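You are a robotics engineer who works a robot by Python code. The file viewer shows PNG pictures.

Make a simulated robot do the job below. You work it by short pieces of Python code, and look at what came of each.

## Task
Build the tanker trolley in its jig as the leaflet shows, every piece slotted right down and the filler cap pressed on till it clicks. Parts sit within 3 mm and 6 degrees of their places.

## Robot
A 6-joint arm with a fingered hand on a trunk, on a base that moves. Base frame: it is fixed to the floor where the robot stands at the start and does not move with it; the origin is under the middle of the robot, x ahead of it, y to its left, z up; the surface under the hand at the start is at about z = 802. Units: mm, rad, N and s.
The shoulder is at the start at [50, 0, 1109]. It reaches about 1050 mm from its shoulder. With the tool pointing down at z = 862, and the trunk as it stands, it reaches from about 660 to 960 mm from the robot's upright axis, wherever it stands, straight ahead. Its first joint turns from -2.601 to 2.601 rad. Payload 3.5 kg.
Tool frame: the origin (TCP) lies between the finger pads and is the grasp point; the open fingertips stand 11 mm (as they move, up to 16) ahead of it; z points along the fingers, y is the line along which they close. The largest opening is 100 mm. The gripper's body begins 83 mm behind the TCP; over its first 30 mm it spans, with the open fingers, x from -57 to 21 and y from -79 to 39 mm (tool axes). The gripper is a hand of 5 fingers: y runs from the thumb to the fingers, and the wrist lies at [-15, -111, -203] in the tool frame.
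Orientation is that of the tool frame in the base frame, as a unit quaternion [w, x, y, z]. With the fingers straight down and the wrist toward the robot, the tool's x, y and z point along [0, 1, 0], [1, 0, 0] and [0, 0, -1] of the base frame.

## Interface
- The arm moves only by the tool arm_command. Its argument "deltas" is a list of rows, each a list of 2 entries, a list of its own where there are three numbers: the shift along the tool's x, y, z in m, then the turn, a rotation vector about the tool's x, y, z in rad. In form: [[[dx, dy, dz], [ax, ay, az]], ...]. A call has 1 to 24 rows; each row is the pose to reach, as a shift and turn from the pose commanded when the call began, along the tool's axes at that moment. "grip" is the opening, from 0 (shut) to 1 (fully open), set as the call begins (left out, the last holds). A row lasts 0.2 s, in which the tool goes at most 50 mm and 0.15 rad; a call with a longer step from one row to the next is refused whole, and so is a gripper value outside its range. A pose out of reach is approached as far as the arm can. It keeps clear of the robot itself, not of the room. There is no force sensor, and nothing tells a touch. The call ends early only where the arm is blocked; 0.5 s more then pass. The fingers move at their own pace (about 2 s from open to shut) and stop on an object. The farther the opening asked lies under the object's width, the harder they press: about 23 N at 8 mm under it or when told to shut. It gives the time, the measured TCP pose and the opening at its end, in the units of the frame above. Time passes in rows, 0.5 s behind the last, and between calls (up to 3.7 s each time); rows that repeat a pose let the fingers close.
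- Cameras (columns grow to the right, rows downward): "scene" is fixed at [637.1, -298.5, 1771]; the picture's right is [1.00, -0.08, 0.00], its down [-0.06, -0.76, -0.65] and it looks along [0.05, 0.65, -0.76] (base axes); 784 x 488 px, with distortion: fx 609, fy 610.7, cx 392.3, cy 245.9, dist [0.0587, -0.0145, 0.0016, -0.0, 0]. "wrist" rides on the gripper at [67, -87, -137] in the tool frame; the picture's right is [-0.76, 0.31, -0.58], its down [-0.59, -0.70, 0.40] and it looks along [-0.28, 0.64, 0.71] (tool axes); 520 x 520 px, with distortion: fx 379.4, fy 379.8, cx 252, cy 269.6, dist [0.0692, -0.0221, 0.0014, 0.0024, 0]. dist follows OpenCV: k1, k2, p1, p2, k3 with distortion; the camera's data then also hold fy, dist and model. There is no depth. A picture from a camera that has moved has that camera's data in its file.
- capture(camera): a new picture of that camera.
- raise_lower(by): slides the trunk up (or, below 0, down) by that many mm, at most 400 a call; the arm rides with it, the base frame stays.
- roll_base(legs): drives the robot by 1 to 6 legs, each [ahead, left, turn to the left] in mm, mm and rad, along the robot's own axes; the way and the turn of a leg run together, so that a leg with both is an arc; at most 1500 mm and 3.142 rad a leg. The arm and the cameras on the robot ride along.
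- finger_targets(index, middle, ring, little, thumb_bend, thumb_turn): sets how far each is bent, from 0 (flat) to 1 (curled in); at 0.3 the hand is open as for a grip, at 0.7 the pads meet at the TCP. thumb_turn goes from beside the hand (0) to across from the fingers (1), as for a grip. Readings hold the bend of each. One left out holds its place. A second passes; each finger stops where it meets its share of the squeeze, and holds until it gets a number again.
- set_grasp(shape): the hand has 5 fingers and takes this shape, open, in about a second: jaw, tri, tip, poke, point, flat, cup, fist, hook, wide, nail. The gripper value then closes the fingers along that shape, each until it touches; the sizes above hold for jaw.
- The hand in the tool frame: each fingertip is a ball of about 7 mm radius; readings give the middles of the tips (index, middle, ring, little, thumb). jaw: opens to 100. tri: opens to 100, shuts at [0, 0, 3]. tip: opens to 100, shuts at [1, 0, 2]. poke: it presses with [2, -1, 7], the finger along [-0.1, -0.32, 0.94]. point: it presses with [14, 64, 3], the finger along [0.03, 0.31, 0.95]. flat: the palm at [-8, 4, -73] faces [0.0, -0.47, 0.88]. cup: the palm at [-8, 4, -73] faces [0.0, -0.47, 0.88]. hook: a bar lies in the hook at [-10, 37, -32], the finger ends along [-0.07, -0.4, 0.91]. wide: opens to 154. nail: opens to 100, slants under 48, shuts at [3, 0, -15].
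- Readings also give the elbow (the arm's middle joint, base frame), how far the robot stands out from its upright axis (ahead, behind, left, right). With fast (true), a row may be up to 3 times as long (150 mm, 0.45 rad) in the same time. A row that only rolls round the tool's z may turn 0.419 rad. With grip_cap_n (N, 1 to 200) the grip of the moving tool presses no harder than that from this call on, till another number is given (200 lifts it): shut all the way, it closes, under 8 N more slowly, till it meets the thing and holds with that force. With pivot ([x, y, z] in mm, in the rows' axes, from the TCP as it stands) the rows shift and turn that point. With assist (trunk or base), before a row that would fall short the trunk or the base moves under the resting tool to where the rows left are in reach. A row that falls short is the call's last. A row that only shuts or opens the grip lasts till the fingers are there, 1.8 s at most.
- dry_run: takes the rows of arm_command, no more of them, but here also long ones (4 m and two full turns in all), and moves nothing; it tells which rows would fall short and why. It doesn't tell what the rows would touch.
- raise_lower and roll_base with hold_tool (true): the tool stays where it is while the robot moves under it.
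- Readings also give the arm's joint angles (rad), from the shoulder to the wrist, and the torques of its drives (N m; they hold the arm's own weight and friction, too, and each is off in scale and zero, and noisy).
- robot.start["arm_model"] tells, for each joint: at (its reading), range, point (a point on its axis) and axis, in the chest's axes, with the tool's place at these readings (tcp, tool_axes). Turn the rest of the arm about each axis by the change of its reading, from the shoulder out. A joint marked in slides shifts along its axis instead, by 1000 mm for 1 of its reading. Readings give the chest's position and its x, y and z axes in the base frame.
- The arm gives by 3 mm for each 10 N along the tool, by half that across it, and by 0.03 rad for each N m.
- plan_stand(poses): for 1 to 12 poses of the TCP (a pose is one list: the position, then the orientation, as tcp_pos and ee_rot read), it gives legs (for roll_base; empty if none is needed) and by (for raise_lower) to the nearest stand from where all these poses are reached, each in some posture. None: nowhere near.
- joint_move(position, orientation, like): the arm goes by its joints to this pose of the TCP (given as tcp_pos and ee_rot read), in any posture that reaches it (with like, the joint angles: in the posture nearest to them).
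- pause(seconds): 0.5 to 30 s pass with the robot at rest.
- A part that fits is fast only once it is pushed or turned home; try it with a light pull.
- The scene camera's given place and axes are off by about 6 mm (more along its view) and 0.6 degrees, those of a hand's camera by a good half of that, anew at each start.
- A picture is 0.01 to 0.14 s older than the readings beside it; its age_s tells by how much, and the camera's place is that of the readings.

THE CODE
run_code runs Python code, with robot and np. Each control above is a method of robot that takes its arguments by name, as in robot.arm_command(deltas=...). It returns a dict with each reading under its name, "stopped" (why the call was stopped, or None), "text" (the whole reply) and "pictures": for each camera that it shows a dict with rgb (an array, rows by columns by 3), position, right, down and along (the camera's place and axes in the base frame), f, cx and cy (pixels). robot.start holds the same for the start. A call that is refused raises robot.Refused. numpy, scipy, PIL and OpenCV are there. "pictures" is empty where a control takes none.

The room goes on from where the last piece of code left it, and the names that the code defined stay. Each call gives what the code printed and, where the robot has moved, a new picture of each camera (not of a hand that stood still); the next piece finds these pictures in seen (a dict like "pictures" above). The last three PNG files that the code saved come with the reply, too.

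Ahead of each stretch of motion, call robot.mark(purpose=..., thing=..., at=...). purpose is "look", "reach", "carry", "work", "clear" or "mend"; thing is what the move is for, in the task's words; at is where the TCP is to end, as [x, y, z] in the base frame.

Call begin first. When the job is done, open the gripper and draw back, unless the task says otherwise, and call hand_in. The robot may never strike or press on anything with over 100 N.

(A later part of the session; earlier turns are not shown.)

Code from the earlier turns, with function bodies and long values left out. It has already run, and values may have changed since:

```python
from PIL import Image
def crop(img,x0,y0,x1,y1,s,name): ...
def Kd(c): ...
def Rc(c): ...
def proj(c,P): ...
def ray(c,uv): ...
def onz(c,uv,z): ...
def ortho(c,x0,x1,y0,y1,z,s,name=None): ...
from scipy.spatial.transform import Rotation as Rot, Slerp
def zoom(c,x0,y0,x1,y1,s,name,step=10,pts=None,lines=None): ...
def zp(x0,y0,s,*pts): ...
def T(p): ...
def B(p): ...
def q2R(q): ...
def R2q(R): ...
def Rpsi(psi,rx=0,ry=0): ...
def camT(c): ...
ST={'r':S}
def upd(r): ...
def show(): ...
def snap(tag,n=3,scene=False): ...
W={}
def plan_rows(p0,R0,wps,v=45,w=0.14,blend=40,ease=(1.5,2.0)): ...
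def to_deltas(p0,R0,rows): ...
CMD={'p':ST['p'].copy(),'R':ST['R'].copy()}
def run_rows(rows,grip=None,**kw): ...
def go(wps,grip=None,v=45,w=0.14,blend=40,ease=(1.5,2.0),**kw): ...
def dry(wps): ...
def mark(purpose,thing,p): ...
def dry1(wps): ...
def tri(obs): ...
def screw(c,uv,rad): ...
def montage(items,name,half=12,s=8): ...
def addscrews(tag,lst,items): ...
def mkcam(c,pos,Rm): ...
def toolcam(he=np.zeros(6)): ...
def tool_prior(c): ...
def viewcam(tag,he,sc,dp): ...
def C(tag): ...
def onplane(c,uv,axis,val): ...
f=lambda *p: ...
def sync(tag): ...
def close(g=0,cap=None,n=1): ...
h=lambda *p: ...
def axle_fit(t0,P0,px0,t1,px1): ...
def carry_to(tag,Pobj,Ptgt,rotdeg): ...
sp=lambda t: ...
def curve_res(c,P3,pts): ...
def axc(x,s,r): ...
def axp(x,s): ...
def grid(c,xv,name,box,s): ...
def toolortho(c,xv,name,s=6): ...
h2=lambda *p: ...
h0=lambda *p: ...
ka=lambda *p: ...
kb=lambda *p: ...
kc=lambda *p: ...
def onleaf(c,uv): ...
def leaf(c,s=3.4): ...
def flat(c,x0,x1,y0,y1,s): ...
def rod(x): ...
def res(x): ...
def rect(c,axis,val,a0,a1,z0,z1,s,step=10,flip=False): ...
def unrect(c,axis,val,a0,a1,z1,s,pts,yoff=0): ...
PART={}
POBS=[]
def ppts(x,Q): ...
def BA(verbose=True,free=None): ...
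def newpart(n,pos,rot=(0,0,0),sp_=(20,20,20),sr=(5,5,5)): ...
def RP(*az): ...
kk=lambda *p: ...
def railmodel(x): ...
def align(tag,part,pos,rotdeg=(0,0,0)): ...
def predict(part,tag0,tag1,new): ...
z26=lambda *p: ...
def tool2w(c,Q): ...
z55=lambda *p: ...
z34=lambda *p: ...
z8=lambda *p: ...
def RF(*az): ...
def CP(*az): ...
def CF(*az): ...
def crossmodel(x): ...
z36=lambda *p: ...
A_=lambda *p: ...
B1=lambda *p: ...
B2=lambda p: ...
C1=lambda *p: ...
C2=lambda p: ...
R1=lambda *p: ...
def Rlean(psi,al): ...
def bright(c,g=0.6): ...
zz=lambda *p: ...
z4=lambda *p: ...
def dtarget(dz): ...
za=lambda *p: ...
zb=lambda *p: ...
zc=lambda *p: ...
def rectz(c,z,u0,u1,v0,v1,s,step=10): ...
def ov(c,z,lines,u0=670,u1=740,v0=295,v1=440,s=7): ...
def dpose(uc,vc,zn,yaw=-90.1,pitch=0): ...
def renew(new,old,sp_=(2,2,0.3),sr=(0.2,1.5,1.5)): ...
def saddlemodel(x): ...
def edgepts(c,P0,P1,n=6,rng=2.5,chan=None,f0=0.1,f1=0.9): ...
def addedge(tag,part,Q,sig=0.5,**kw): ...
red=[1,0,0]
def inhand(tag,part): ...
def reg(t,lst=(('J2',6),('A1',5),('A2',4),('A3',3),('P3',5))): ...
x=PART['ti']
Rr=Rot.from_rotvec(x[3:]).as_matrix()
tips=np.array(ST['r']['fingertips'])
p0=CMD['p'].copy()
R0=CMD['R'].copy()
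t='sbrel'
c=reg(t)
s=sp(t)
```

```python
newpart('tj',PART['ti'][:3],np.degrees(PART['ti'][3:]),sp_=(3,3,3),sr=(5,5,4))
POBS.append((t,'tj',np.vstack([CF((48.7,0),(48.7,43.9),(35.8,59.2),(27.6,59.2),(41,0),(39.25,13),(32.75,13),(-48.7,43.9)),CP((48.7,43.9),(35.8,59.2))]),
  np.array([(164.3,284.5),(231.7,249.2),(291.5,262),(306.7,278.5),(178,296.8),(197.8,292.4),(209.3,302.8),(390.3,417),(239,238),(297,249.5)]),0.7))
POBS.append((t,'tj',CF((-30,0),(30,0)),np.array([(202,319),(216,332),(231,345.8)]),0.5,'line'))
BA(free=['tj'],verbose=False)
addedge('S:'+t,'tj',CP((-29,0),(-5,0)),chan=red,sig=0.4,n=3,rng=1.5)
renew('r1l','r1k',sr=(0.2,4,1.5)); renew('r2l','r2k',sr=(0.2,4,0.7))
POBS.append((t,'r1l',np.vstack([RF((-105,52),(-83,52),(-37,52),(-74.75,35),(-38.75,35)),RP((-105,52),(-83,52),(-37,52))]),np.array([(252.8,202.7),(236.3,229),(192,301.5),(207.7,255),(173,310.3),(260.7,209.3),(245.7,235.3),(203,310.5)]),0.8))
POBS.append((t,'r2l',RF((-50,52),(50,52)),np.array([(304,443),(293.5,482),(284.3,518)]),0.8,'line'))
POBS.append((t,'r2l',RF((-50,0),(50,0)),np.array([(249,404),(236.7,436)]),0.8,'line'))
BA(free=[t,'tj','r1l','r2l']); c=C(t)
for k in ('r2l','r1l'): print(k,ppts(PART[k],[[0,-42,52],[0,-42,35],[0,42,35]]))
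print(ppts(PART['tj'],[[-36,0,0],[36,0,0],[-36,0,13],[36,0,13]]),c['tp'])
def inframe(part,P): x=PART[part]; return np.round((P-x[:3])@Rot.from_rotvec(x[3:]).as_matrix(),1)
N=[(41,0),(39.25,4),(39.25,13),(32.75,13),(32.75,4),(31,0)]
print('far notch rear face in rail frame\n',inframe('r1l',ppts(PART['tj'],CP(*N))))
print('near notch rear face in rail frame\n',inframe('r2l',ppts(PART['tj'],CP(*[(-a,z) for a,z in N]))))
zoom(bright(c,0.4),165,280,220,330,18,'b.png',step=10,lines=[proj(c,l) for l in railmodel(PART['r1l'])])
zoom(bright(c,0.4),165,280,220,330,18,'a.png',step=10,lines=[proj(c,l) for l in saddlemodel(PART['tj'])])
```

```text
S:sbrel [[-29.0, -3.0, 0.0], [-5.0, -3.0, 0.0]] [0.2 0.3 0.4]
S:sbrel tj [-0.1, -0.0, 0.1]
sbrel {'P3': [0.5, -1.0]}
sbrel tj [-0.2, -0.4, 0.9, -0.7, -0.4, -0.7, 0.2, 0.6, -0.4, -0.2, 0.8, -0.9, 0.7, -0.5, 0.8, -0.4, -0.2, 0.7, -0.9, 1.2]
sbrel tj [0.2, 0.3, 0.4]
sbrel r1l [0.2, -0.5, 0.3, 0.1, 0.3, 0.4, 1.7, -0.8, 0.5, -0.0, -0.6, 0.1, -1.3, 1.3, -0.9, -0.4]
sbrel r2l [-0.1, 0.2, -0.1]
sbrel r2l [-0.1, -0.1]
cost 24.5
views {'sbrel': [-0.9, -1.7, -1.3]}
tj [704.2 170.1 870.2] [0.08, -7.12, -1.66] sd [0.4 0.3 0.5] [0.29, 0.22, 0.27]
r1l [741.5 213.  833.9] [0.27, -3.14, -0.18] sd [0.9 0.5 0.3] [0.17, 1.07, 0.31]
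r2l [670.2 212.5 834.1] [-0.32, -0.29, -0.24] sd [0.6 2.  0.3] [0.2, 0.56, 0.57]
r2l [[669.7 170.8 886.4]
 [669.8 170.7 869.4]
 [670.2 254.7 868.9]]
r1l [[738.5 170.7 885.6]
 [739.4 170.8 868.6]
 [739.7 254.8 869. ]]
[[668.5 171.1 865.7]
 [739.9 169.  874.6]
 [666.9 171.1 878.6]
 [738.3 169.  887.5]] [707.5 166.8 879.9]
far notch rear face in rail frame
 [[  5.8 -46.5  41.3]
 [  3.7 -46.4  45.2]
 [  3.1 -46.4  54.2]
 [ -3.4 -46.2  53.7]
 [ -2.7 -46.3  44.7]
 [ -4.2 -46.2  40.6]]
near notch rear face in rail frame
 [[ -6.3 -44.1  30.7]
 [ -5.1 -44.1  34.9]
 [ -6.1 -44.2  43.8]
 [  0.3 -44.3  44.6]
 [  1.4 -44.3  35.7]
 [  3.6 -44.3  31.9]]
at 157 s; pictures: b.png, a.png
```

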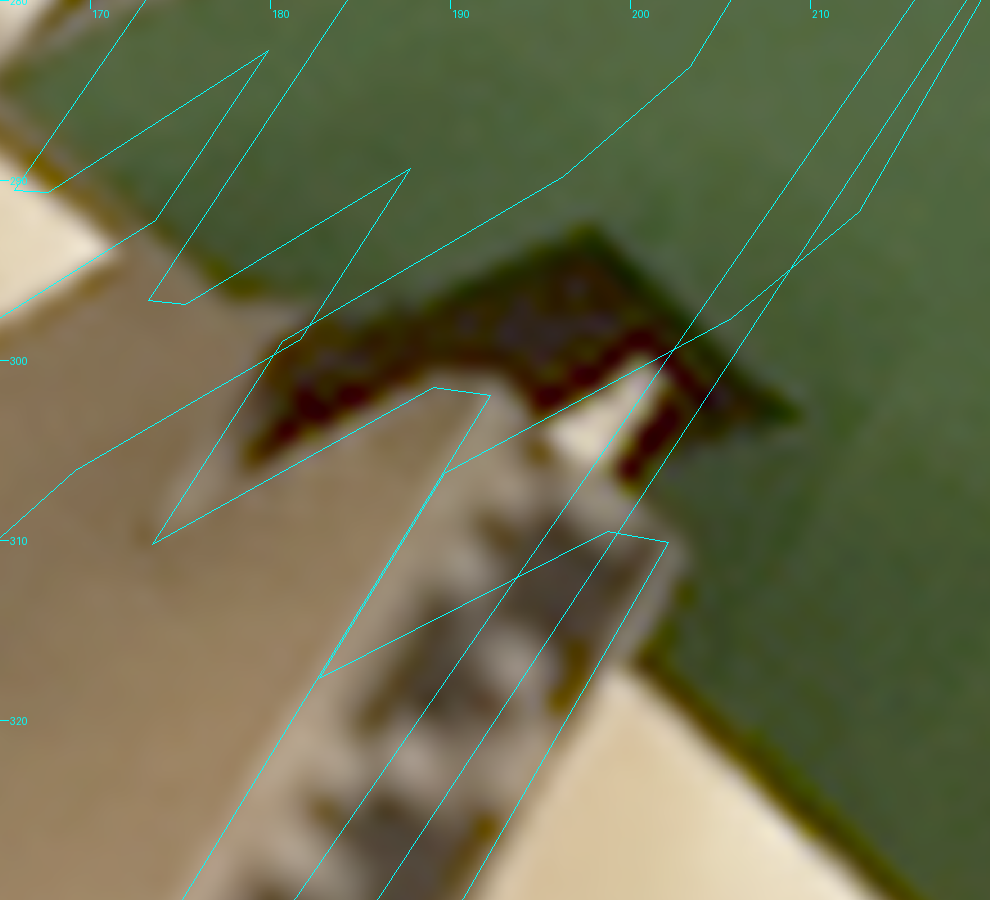

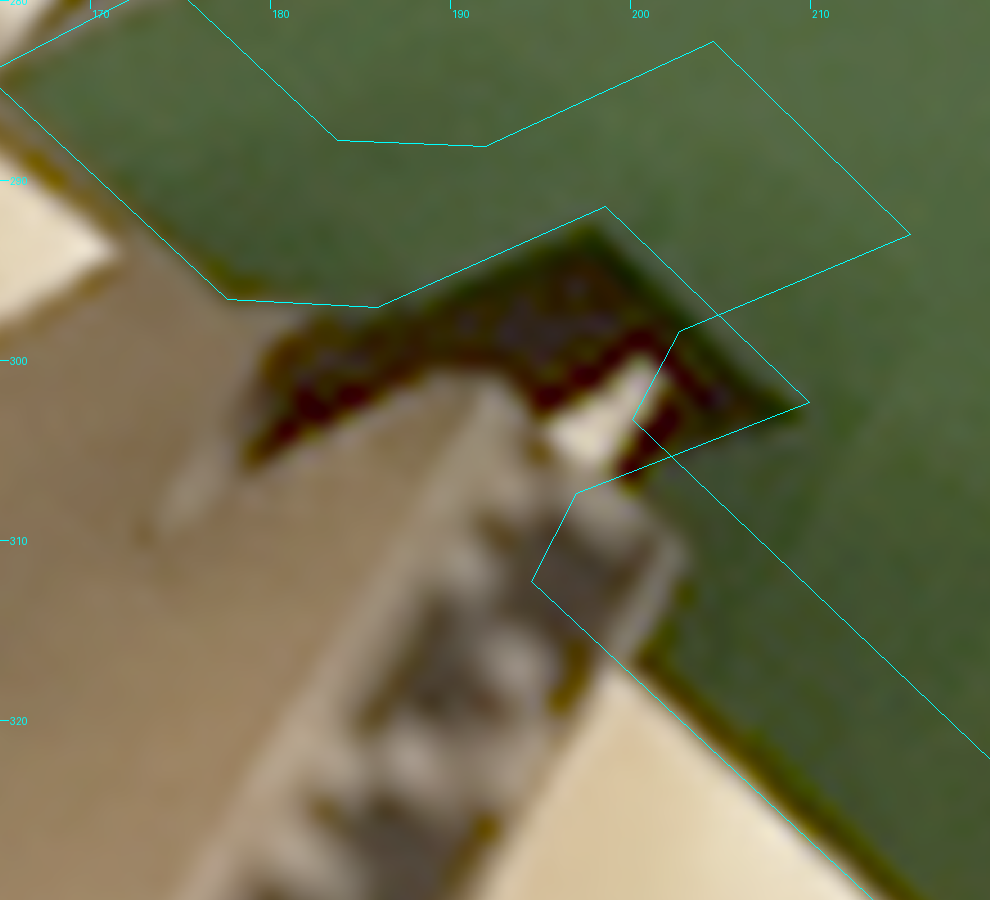

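```python
p0=CMD['p'].copy(); R0=CMD['R'].copy()
mark('mend','saddle',p0+[2,5.3,9])
r=run_rows([(p0+[1,0.5,5],R0),(p0+[2,2,9],R0),(p0+[2,3.2,9],R0),(p0+[2,4.3,9],R0),(p0+[2,5.3,9],R0)])
show()
t0=t; t='sbnud'; snap(t,4,True); W[t]['sig']=(1.2,0.002)
c=reg(t); s=sp(t)
zoom(bright(c,0.5),120,190,330,390,5,'b.png',step=10,lines=[proj(c,saddlemodel(PART['tseat'])[1]),proj(c,saddlemodel(PART['tj'])[1])])
zoom(bright(s,0.7),310,230,390,305,12,'c.png',step=10,lines=[proj(s,saddlemodel(PART['tseat'])[0])])
print(c['tp'])
```

```text
err p [0.1 0.3 2.1] rot(deg, table axes) [-0.13, -0.4, -0.07]
tcp [709.7 173.2 891.4] psi -87.55 zaxis [-0.0225, 0.0115, -0.9997] grip 12.3 tri stopped None t 158.4
  q [-0.429, 1.435, 0.0, 0.031, -0.576, -1.696, 1.953] tq [0.77, 9.3, 1.12, -2.9, -0.74, -0.49, -0.2] base [150.3, 131.1, 0.346] chest [150.7, 127.6, 1166.6]
  tips [[9.0, 13.3, 2.6], [-7.7, 13.3, 3.7], [-23.6, -16.6, -40.6], [-33.0, -15.4, -48.8], [0.2, -13.9, 2.3]] bend [0.65, 0.65, 0.94, 0.96, 0.65, 1.0]
screws ['J2', 'A1', 'A2', 'A3', 'P3']
sbnud {'A2': [-0.9, 1.0]}
cost 5.4
views {'sbnud': [-0.2, -0.7, -0.9]}
[709.8 173.  890.5]
at 158 s; pictures: scene, wrist, b.png, c.png
```

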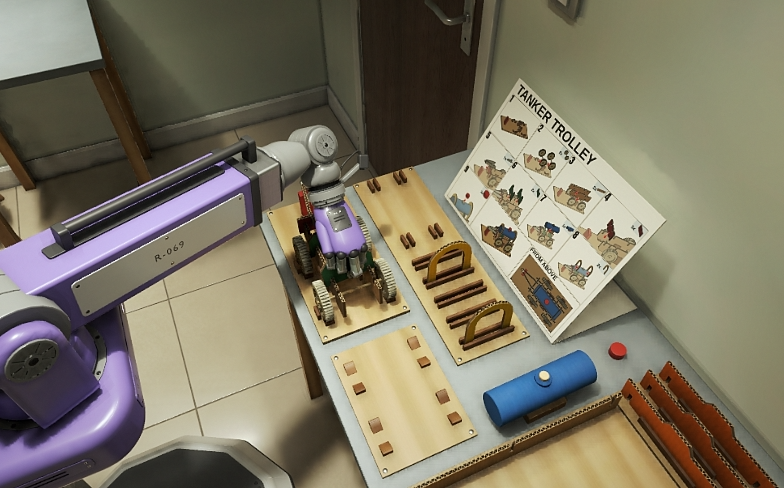

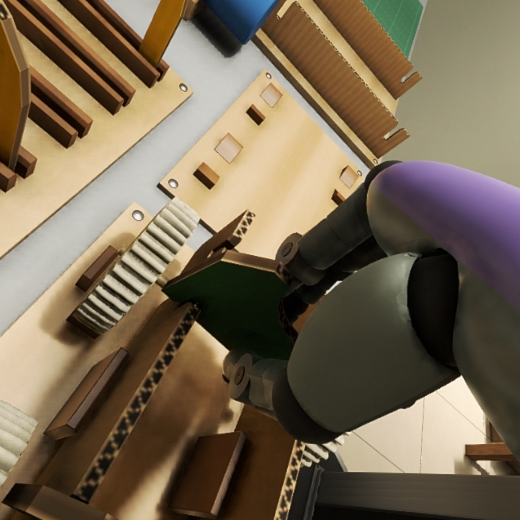

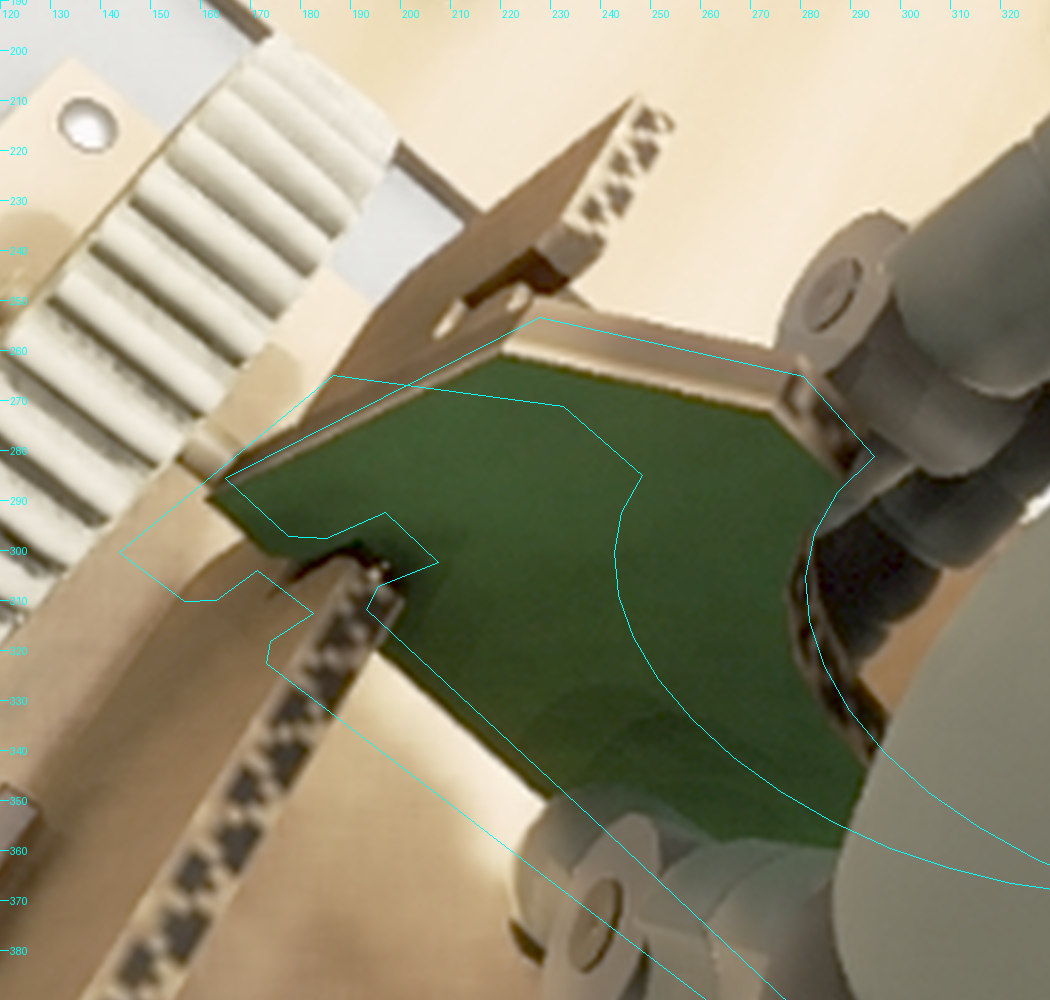

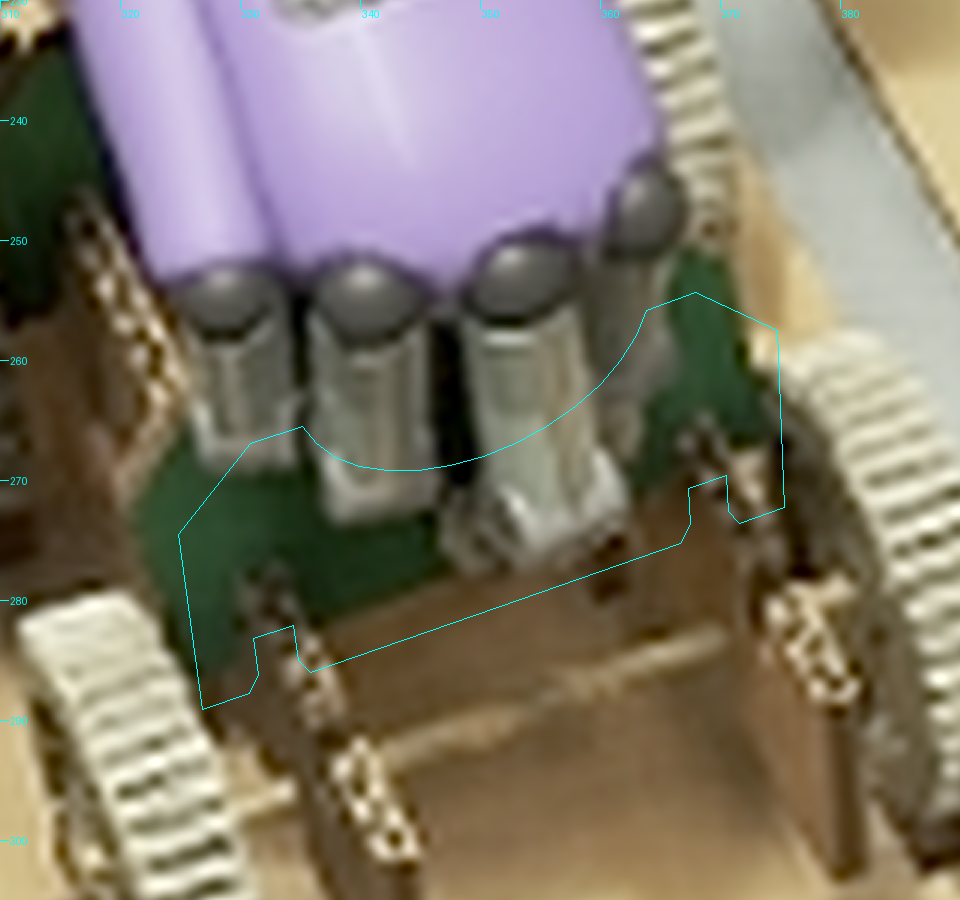

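```python
zoom(bright(c,0.5),150,200,310,360,6.4,'b.png',step=10)
newpart('tk',PART['tj'][:3],np.degrees(PART['tj'][3:]),sp_=(3,3,3),sr=(5,5,4))
POBS.append((t,'tk',np.vstack([CF((48.7,0),(48.7,43.9),(35.8,59.2),(27.6,59.2),(41,0)),CP((48.7,43.9),(35.8,59.2))]),
  np.array([(160.5,289.3),(220,260.2),(274,272),(289.3,286.5),(173.5,301),(227,249.5),(280.5,260.5)]),0.7))
POBS.append((t,'tk',CF((-30,0),(30,0)),np.array([(196.5,320.7),(212,334.2),(229,348.8)]),0.5,'line'))
BA(free=['tk'],verbose=False)
addedge('S:'+t,'tk',CP((-29,0),(-5,0)),chan=red,sig=0.4,n=3,rng=1.5)
addedge('S:'+t,'tk',CP((-48.7,43.9),(-35.8,59.2)),chan=red,sig=0.6,n=2,rng=1.5)
renew('r1m','r1l',sr=(0.2,4,1.5))
POBS.append((t,'r1m',np.vstack([RF((-105,52),(-83,52),(-37,52),(-74.75,35)),RP((-105,52),(-83,52),(-37,52))]),np.array([(247.3,208.5),(232,234),(190.3,301.8),(206.3,258),(255,214.8),(241,240),(201,310)]),0.8))
BA(free=[t,'tk','r1m']); c=C(t)
for k in ('r2l','r1m'): print(k,ppts(PART[k],[[0,-42,52],[0,-42,35],[0,42,35]]))
print(ppts(PART['tk'],[[-36,0,0],[36,0,0],[-36,0,13],[36,0,13]]),c['tp'])
print('far notch rear face in rail frame\n',inframe('r1m',ppts(PART['tk'],CP(*N))))
print('near notch rear face in rail frame\n',inframe('r2l',ppts(PART['tk'],CP(*[(-a,z) for a,z in N]))))
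```

```text
S:sbnud [[-29.0, -3.0, 0.0], [-5.0, -3.0, 0.0]] [0.7 1.  0.9]
S:sbnud [[-49.0, -3.0, 44.0], [-36.0, -3.0, 59.0]] [-0.5 -1.5]
S:sbnud tk [0.1, 0.4, 0.3]
S:sbnud tk [-0.8, -1.8]
sbnud {'A2': [-0.9, 1.0]}
sbnud tk [0.1, 0.3, 0.9, -0.8, 0.2, -0.5, 0.1, 0.7, 0.1, -0.2, -0.1, 0.2, -1.4, 0.6]
sbnud tk [-0.1, -0.1, 0.0]
sbnud r1m [0.6, -0.4, 0.3, -0.2, 0.5, 0.5, 0.8, -0.4, -0.3, -0.1, -1.2, 0.7, -0.9, -0.2]
cost 18.9
views {'sbnud': [-0.3, -0.9, -1.4]}
tk [704.7 170.9 869.4] [-1.63, -6.65, -0.11] sd [0.4 0.3 0.5] [0.36, 0.32, 0.45]
r1m [741.  213.2 833.9] [0.34, -2.51, -0.07] sd [1.2 0.5 0.3] [0.18, 1.28, 0.34]
r2l [[669.7 170.8 886.4]
 [669.8 170.7 869.4]
 [670.2 254.7 868.9]]
r1m [[738.6 170.9 885.6]
 [739.4 171.  868.6]
 [739.5 255.  869.1]]
[[668.9 170.9 865.2]
 [740.4 170.8 873.5]
 [667.4 171.2 878.1]
 [738.9 171.2 886.4]] [709.6 172.7 889.9]
far notch rear face in rail frame
 [[  6.2 -44.7  40.3]
 [  4.2 -44.6  44.2]
 [  3.6 -44.3  53.2]
 [ -2.9 -44.3  52.7]
 [ -2.3 -44.6  43.7]
 [ -3.7 -44.7  39.6]]
near notch rear face in rail frame
 [[ -5.9 -44.4  30.3]
 [ -4.6 -44.3  34.5]
 [ -5.6 -44.1  43.4]
 [  0.9 -44.1  44.2]
 [  1.9 -44.3  35.2]
 [  4.1 -44.4  31.4]]
at 158 s; pictures: b.png
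```

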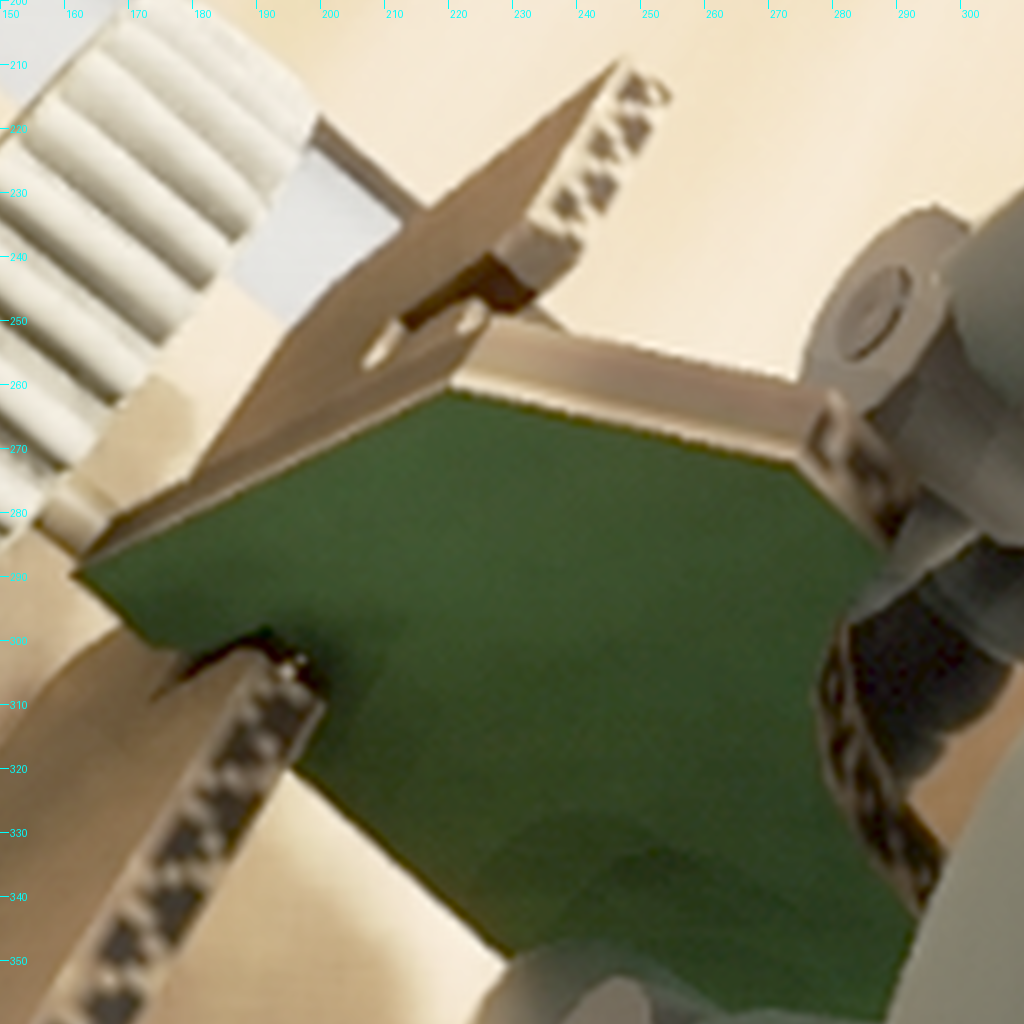

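```python
sync(t)
p0=CMD['p'].copy(); R0=CMD['R'].copy()
q=np.array([707.5,168.4,890.0])
mark('mend','saddle',q)
r=run_rows([((p0+q)/2,R0),(q,R0)])
show()
t0=t; t='sbback'; snap(t,4,True); W[t]['sig']=(1.2,0.002)
c=reg(t); s=sp(t)
zoom(bright(c,0.5),120,190,330,390,5,'b.png',step=10,lines=[proj(c,saddlemodel(PART['tseat'])[1]),proj(c,saddlemodel(PART['tk'])[1])])
zoom(bright(s,0.7),310,230,390,305,12,'c.png',step=10,lines=[proj(s,saddlemodel(PART['tseat'])[0])])
print(c['tp'])
```

```text
err p [ 2.1 -0.2  0.6] rot(deg, table axes) [-0.1, -0.1, 0.26]
tcp [709.6 168.2 890.6] psi -87.32 zaxis [-0.0206, 0.0112, -0.9997] grip 12.3 tri stopped None t 159.2
  q [-0.424, 1.433, 0.0, 0.028, -0.578, -1.691, 1.948] tq [1.17, 9.1, 0.98, -2.57, -0.79, -0.44, -0.25] base [150.3, 131.1, 0.346] chest [150.8, 127.5, 1166.6]
  tips [[9.0, 13.3, 2.6], [-7.7, 13.3, 3.7], [-23.6, -16.6, -40.6], [-33.0, -15.4, -48.8], [0.2, -13.9, 2.3]] bend [0.65, 0.65, 0.94, 0.96, 0.65, 1.0]
screws ['J2', 'A1', 'A2', 'A3', 'P3']
sbback {'A2': [-1.2, 0.7]}
cost 7.3
views {'sbback': [-0.9, -0.2, -0.4]}
[707.8 168.5 890. ]
at 159 s; pictures: scene, wrist, b.png, c.png
```

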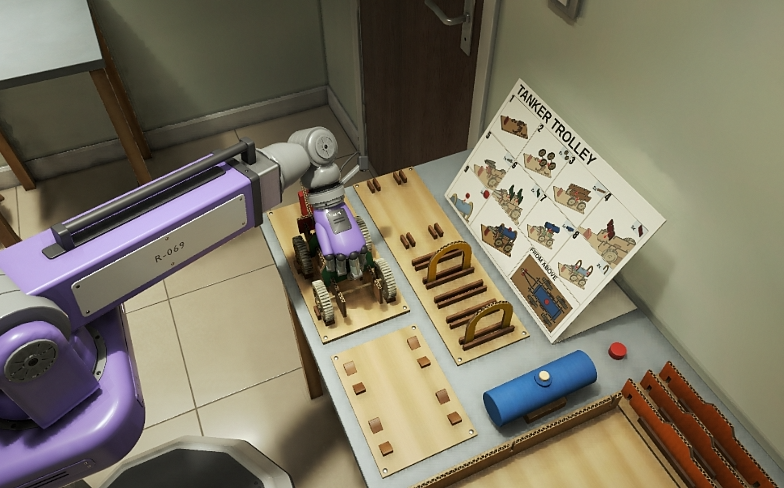

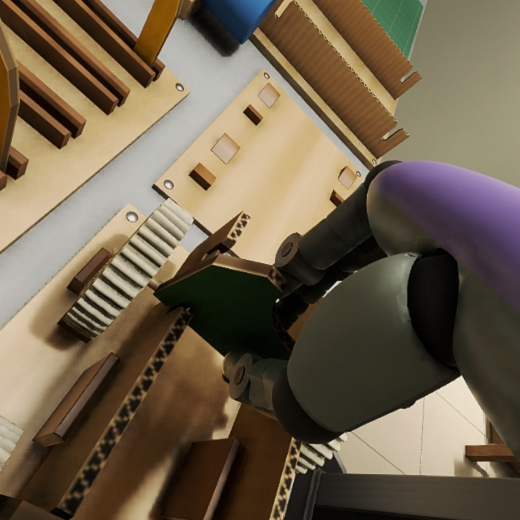

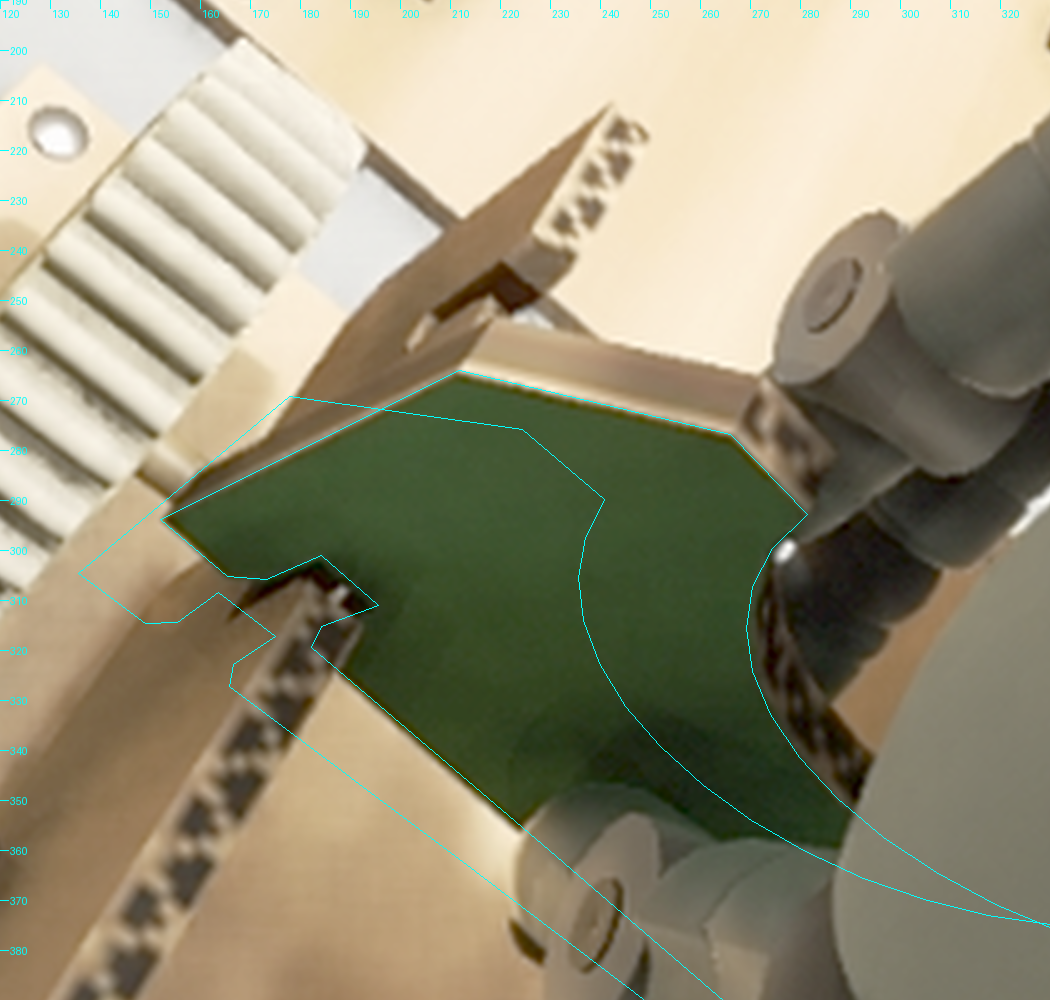

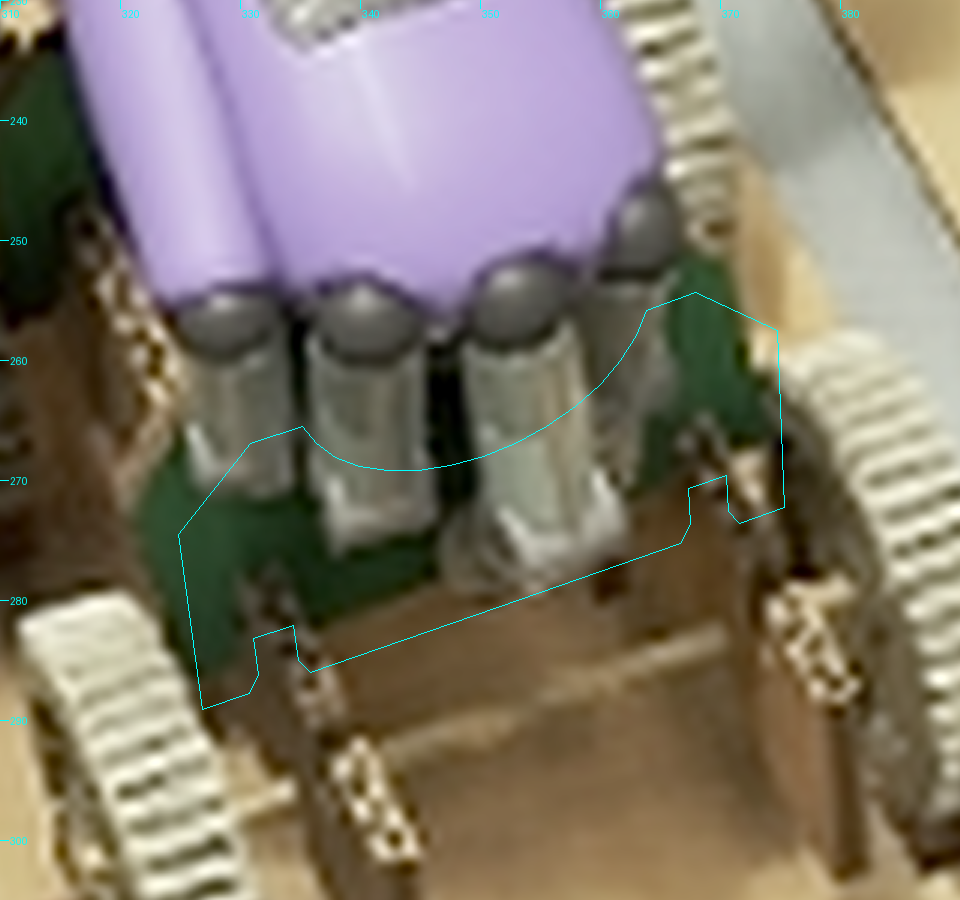

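```python
ims=[]
for tag,part,rl in [('sbrel','tj','r1l'),('sbnud','tk','r1m'),('sbback','tk','r1m'),('sbfix2','th','r1j_')]:
    cc=C(tag); q=proj(cc,ppts(PART[rl],[0,-39,50]))[0]; x0,y0=int(q[0])-28,int(q[1])-22
    ims.append(np.array(zoom(bright(cc,0.45),x0,y0,x0+50,y0+44,12,None,step=10)))
Image.fromarray(np.vstack([np.hstack(ims[:2]),np.hstack(ims[2:])])).save('a.png')
im=[robot.capture(camera='wrist')['pictures']['wrist']['rgb'].astype(float) for i in range(12)]
c=dict(C('sbback')); m=np.mean(im,0); c['rgb']=(255*(m/255)**0.45).clip(0,255).astype(np.uint8)
zoom(c,155,285,210,335,18,'b.png',step=5)
g_=m.sum(2); g_=np.log(g_+10); sub=g_[285:335,155:210]; g_=((g_-sub.min())/(sub.max()-sub.min())*255).clip(0,255).astype(np.uint8)
zoom(np.dstack([g_]*3),155,285,210,335,18,'c.png',step=5)
```

```text
at 159 s; pictures: a.png, b.png, c.png
```

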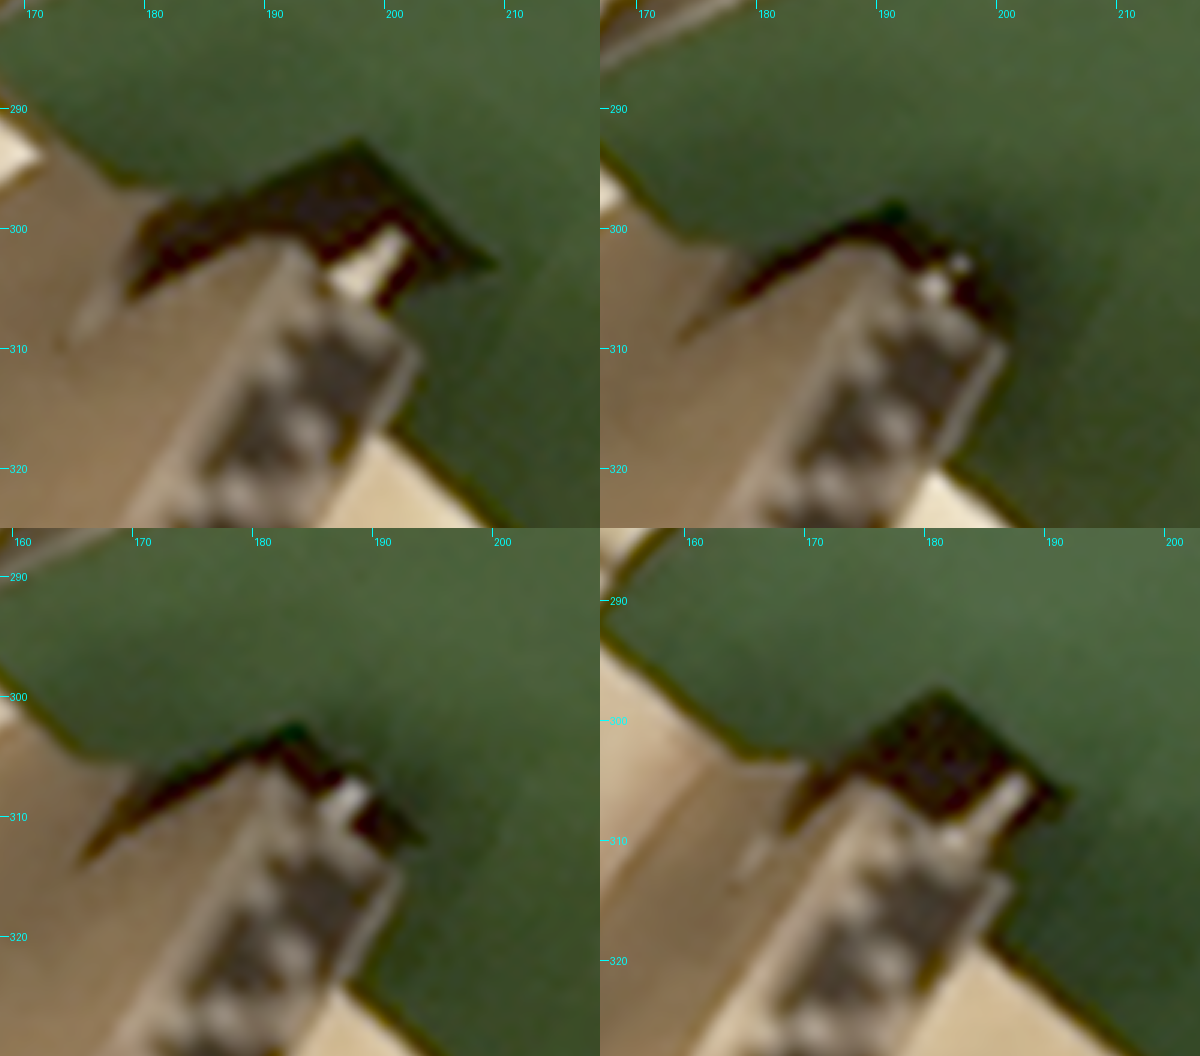

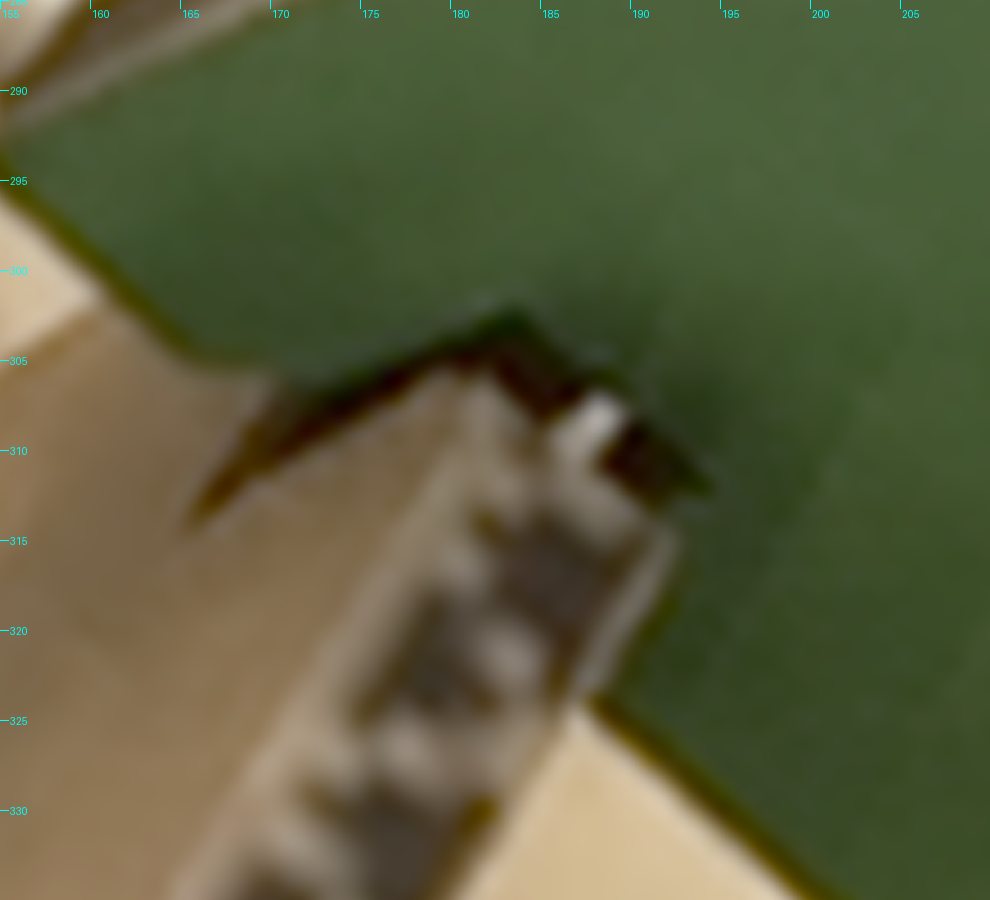

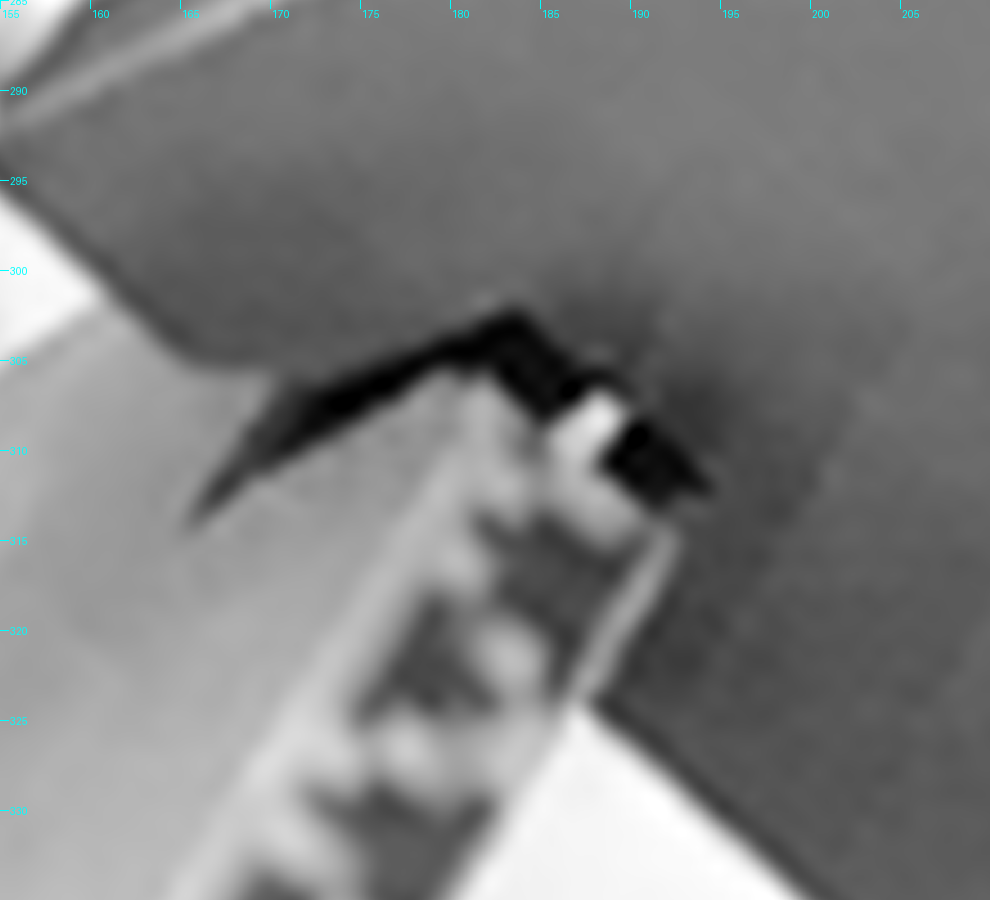

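```python
t='sbback'; sync(t)
Rn=Rpsi(-85.5,0,0); q=np.array([707.0,169.3,896.0])
mark('mend','saddle',q)
r=run_rows([(q,Rn)])
r=close(0,10,n=5)
show()
t='sbre'; snap(t,6,True); W[t]['sig']=(1.2,0.002)
c=reg(t); s=sp(t)
zoom(bright(c,0.5),120,190,330,390,5,'b.png',step=10,lines=[proj(c,saddlemodel(PART['tk'])[1])])
q_=proj(c,ppts(PART['r1m'],[0,-39,50]))[0]; x0,y0=int(q_[0])-28,int(q_[1])-22
zoom(bright(c,0.45),x0,y0,x0+50,y0+44,16,'a.png',step=5)
zoom(bright(s,0.7),310,230,390,305,12,'c.png',step=10,lines=[proj(s,saddlemodel(PART['tseat'])[0])])
print(c['tp'],[ (proj(c,[ppts(PART['r1m'],[0,-39,52])[0]+d])-proj(c,ppts(PART['r1m'],[0,-39,52])))[0].round(2).tolist() for d in np.eye(3)])
```

```text
err p [ 1.5 -0.2  1.3] rot(deg, table axes) [0.17, 0.44, 0.19]
err p [ 1.4 -0.1  1.1] rot(deg, table axes) [0.17, 0.44, 0.19]
tcp [708.4 169.2 897.1] psi -85.32 zaxis [-0.0077, 0.003, -1.0] grip 2.5 tri stopped None t 162.0
  q [-0.433, 1.442, 0.0, 0.021, -0.597, -1.677, 1.929] tq [1.15, 8.89, 1.3, -2.74, -0.78, -0.4, -0.22] base [150.3, 131.1, 0.346] chest [150.8, 127.5, 1166.6]
  tips [[7.7, 6.8, 1.6], [-9.2, 7.6, 3.6], [-22.8, -19.7, -53.2], [-31.9, -16.7, -62.2], [-1.2, -9.1, 2.1]] bend [0.7, 0.7, 1.0, 1.0, 0.69, 1.0]
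screws ['J2', 'A1', 'A2', 'P3']
sbre {'A2': [-0.5, 1.1]}
cost 4.6
views {'sbre': [-0.7, -0.9, -0.8]}
[706.9 168.7 896.3] [[-1.8, -1.44], [-1.15, 1.71], [1.04, -0.74]]
at 162 s; pictures: scene, wrist, b.png, a.png, c.png
```

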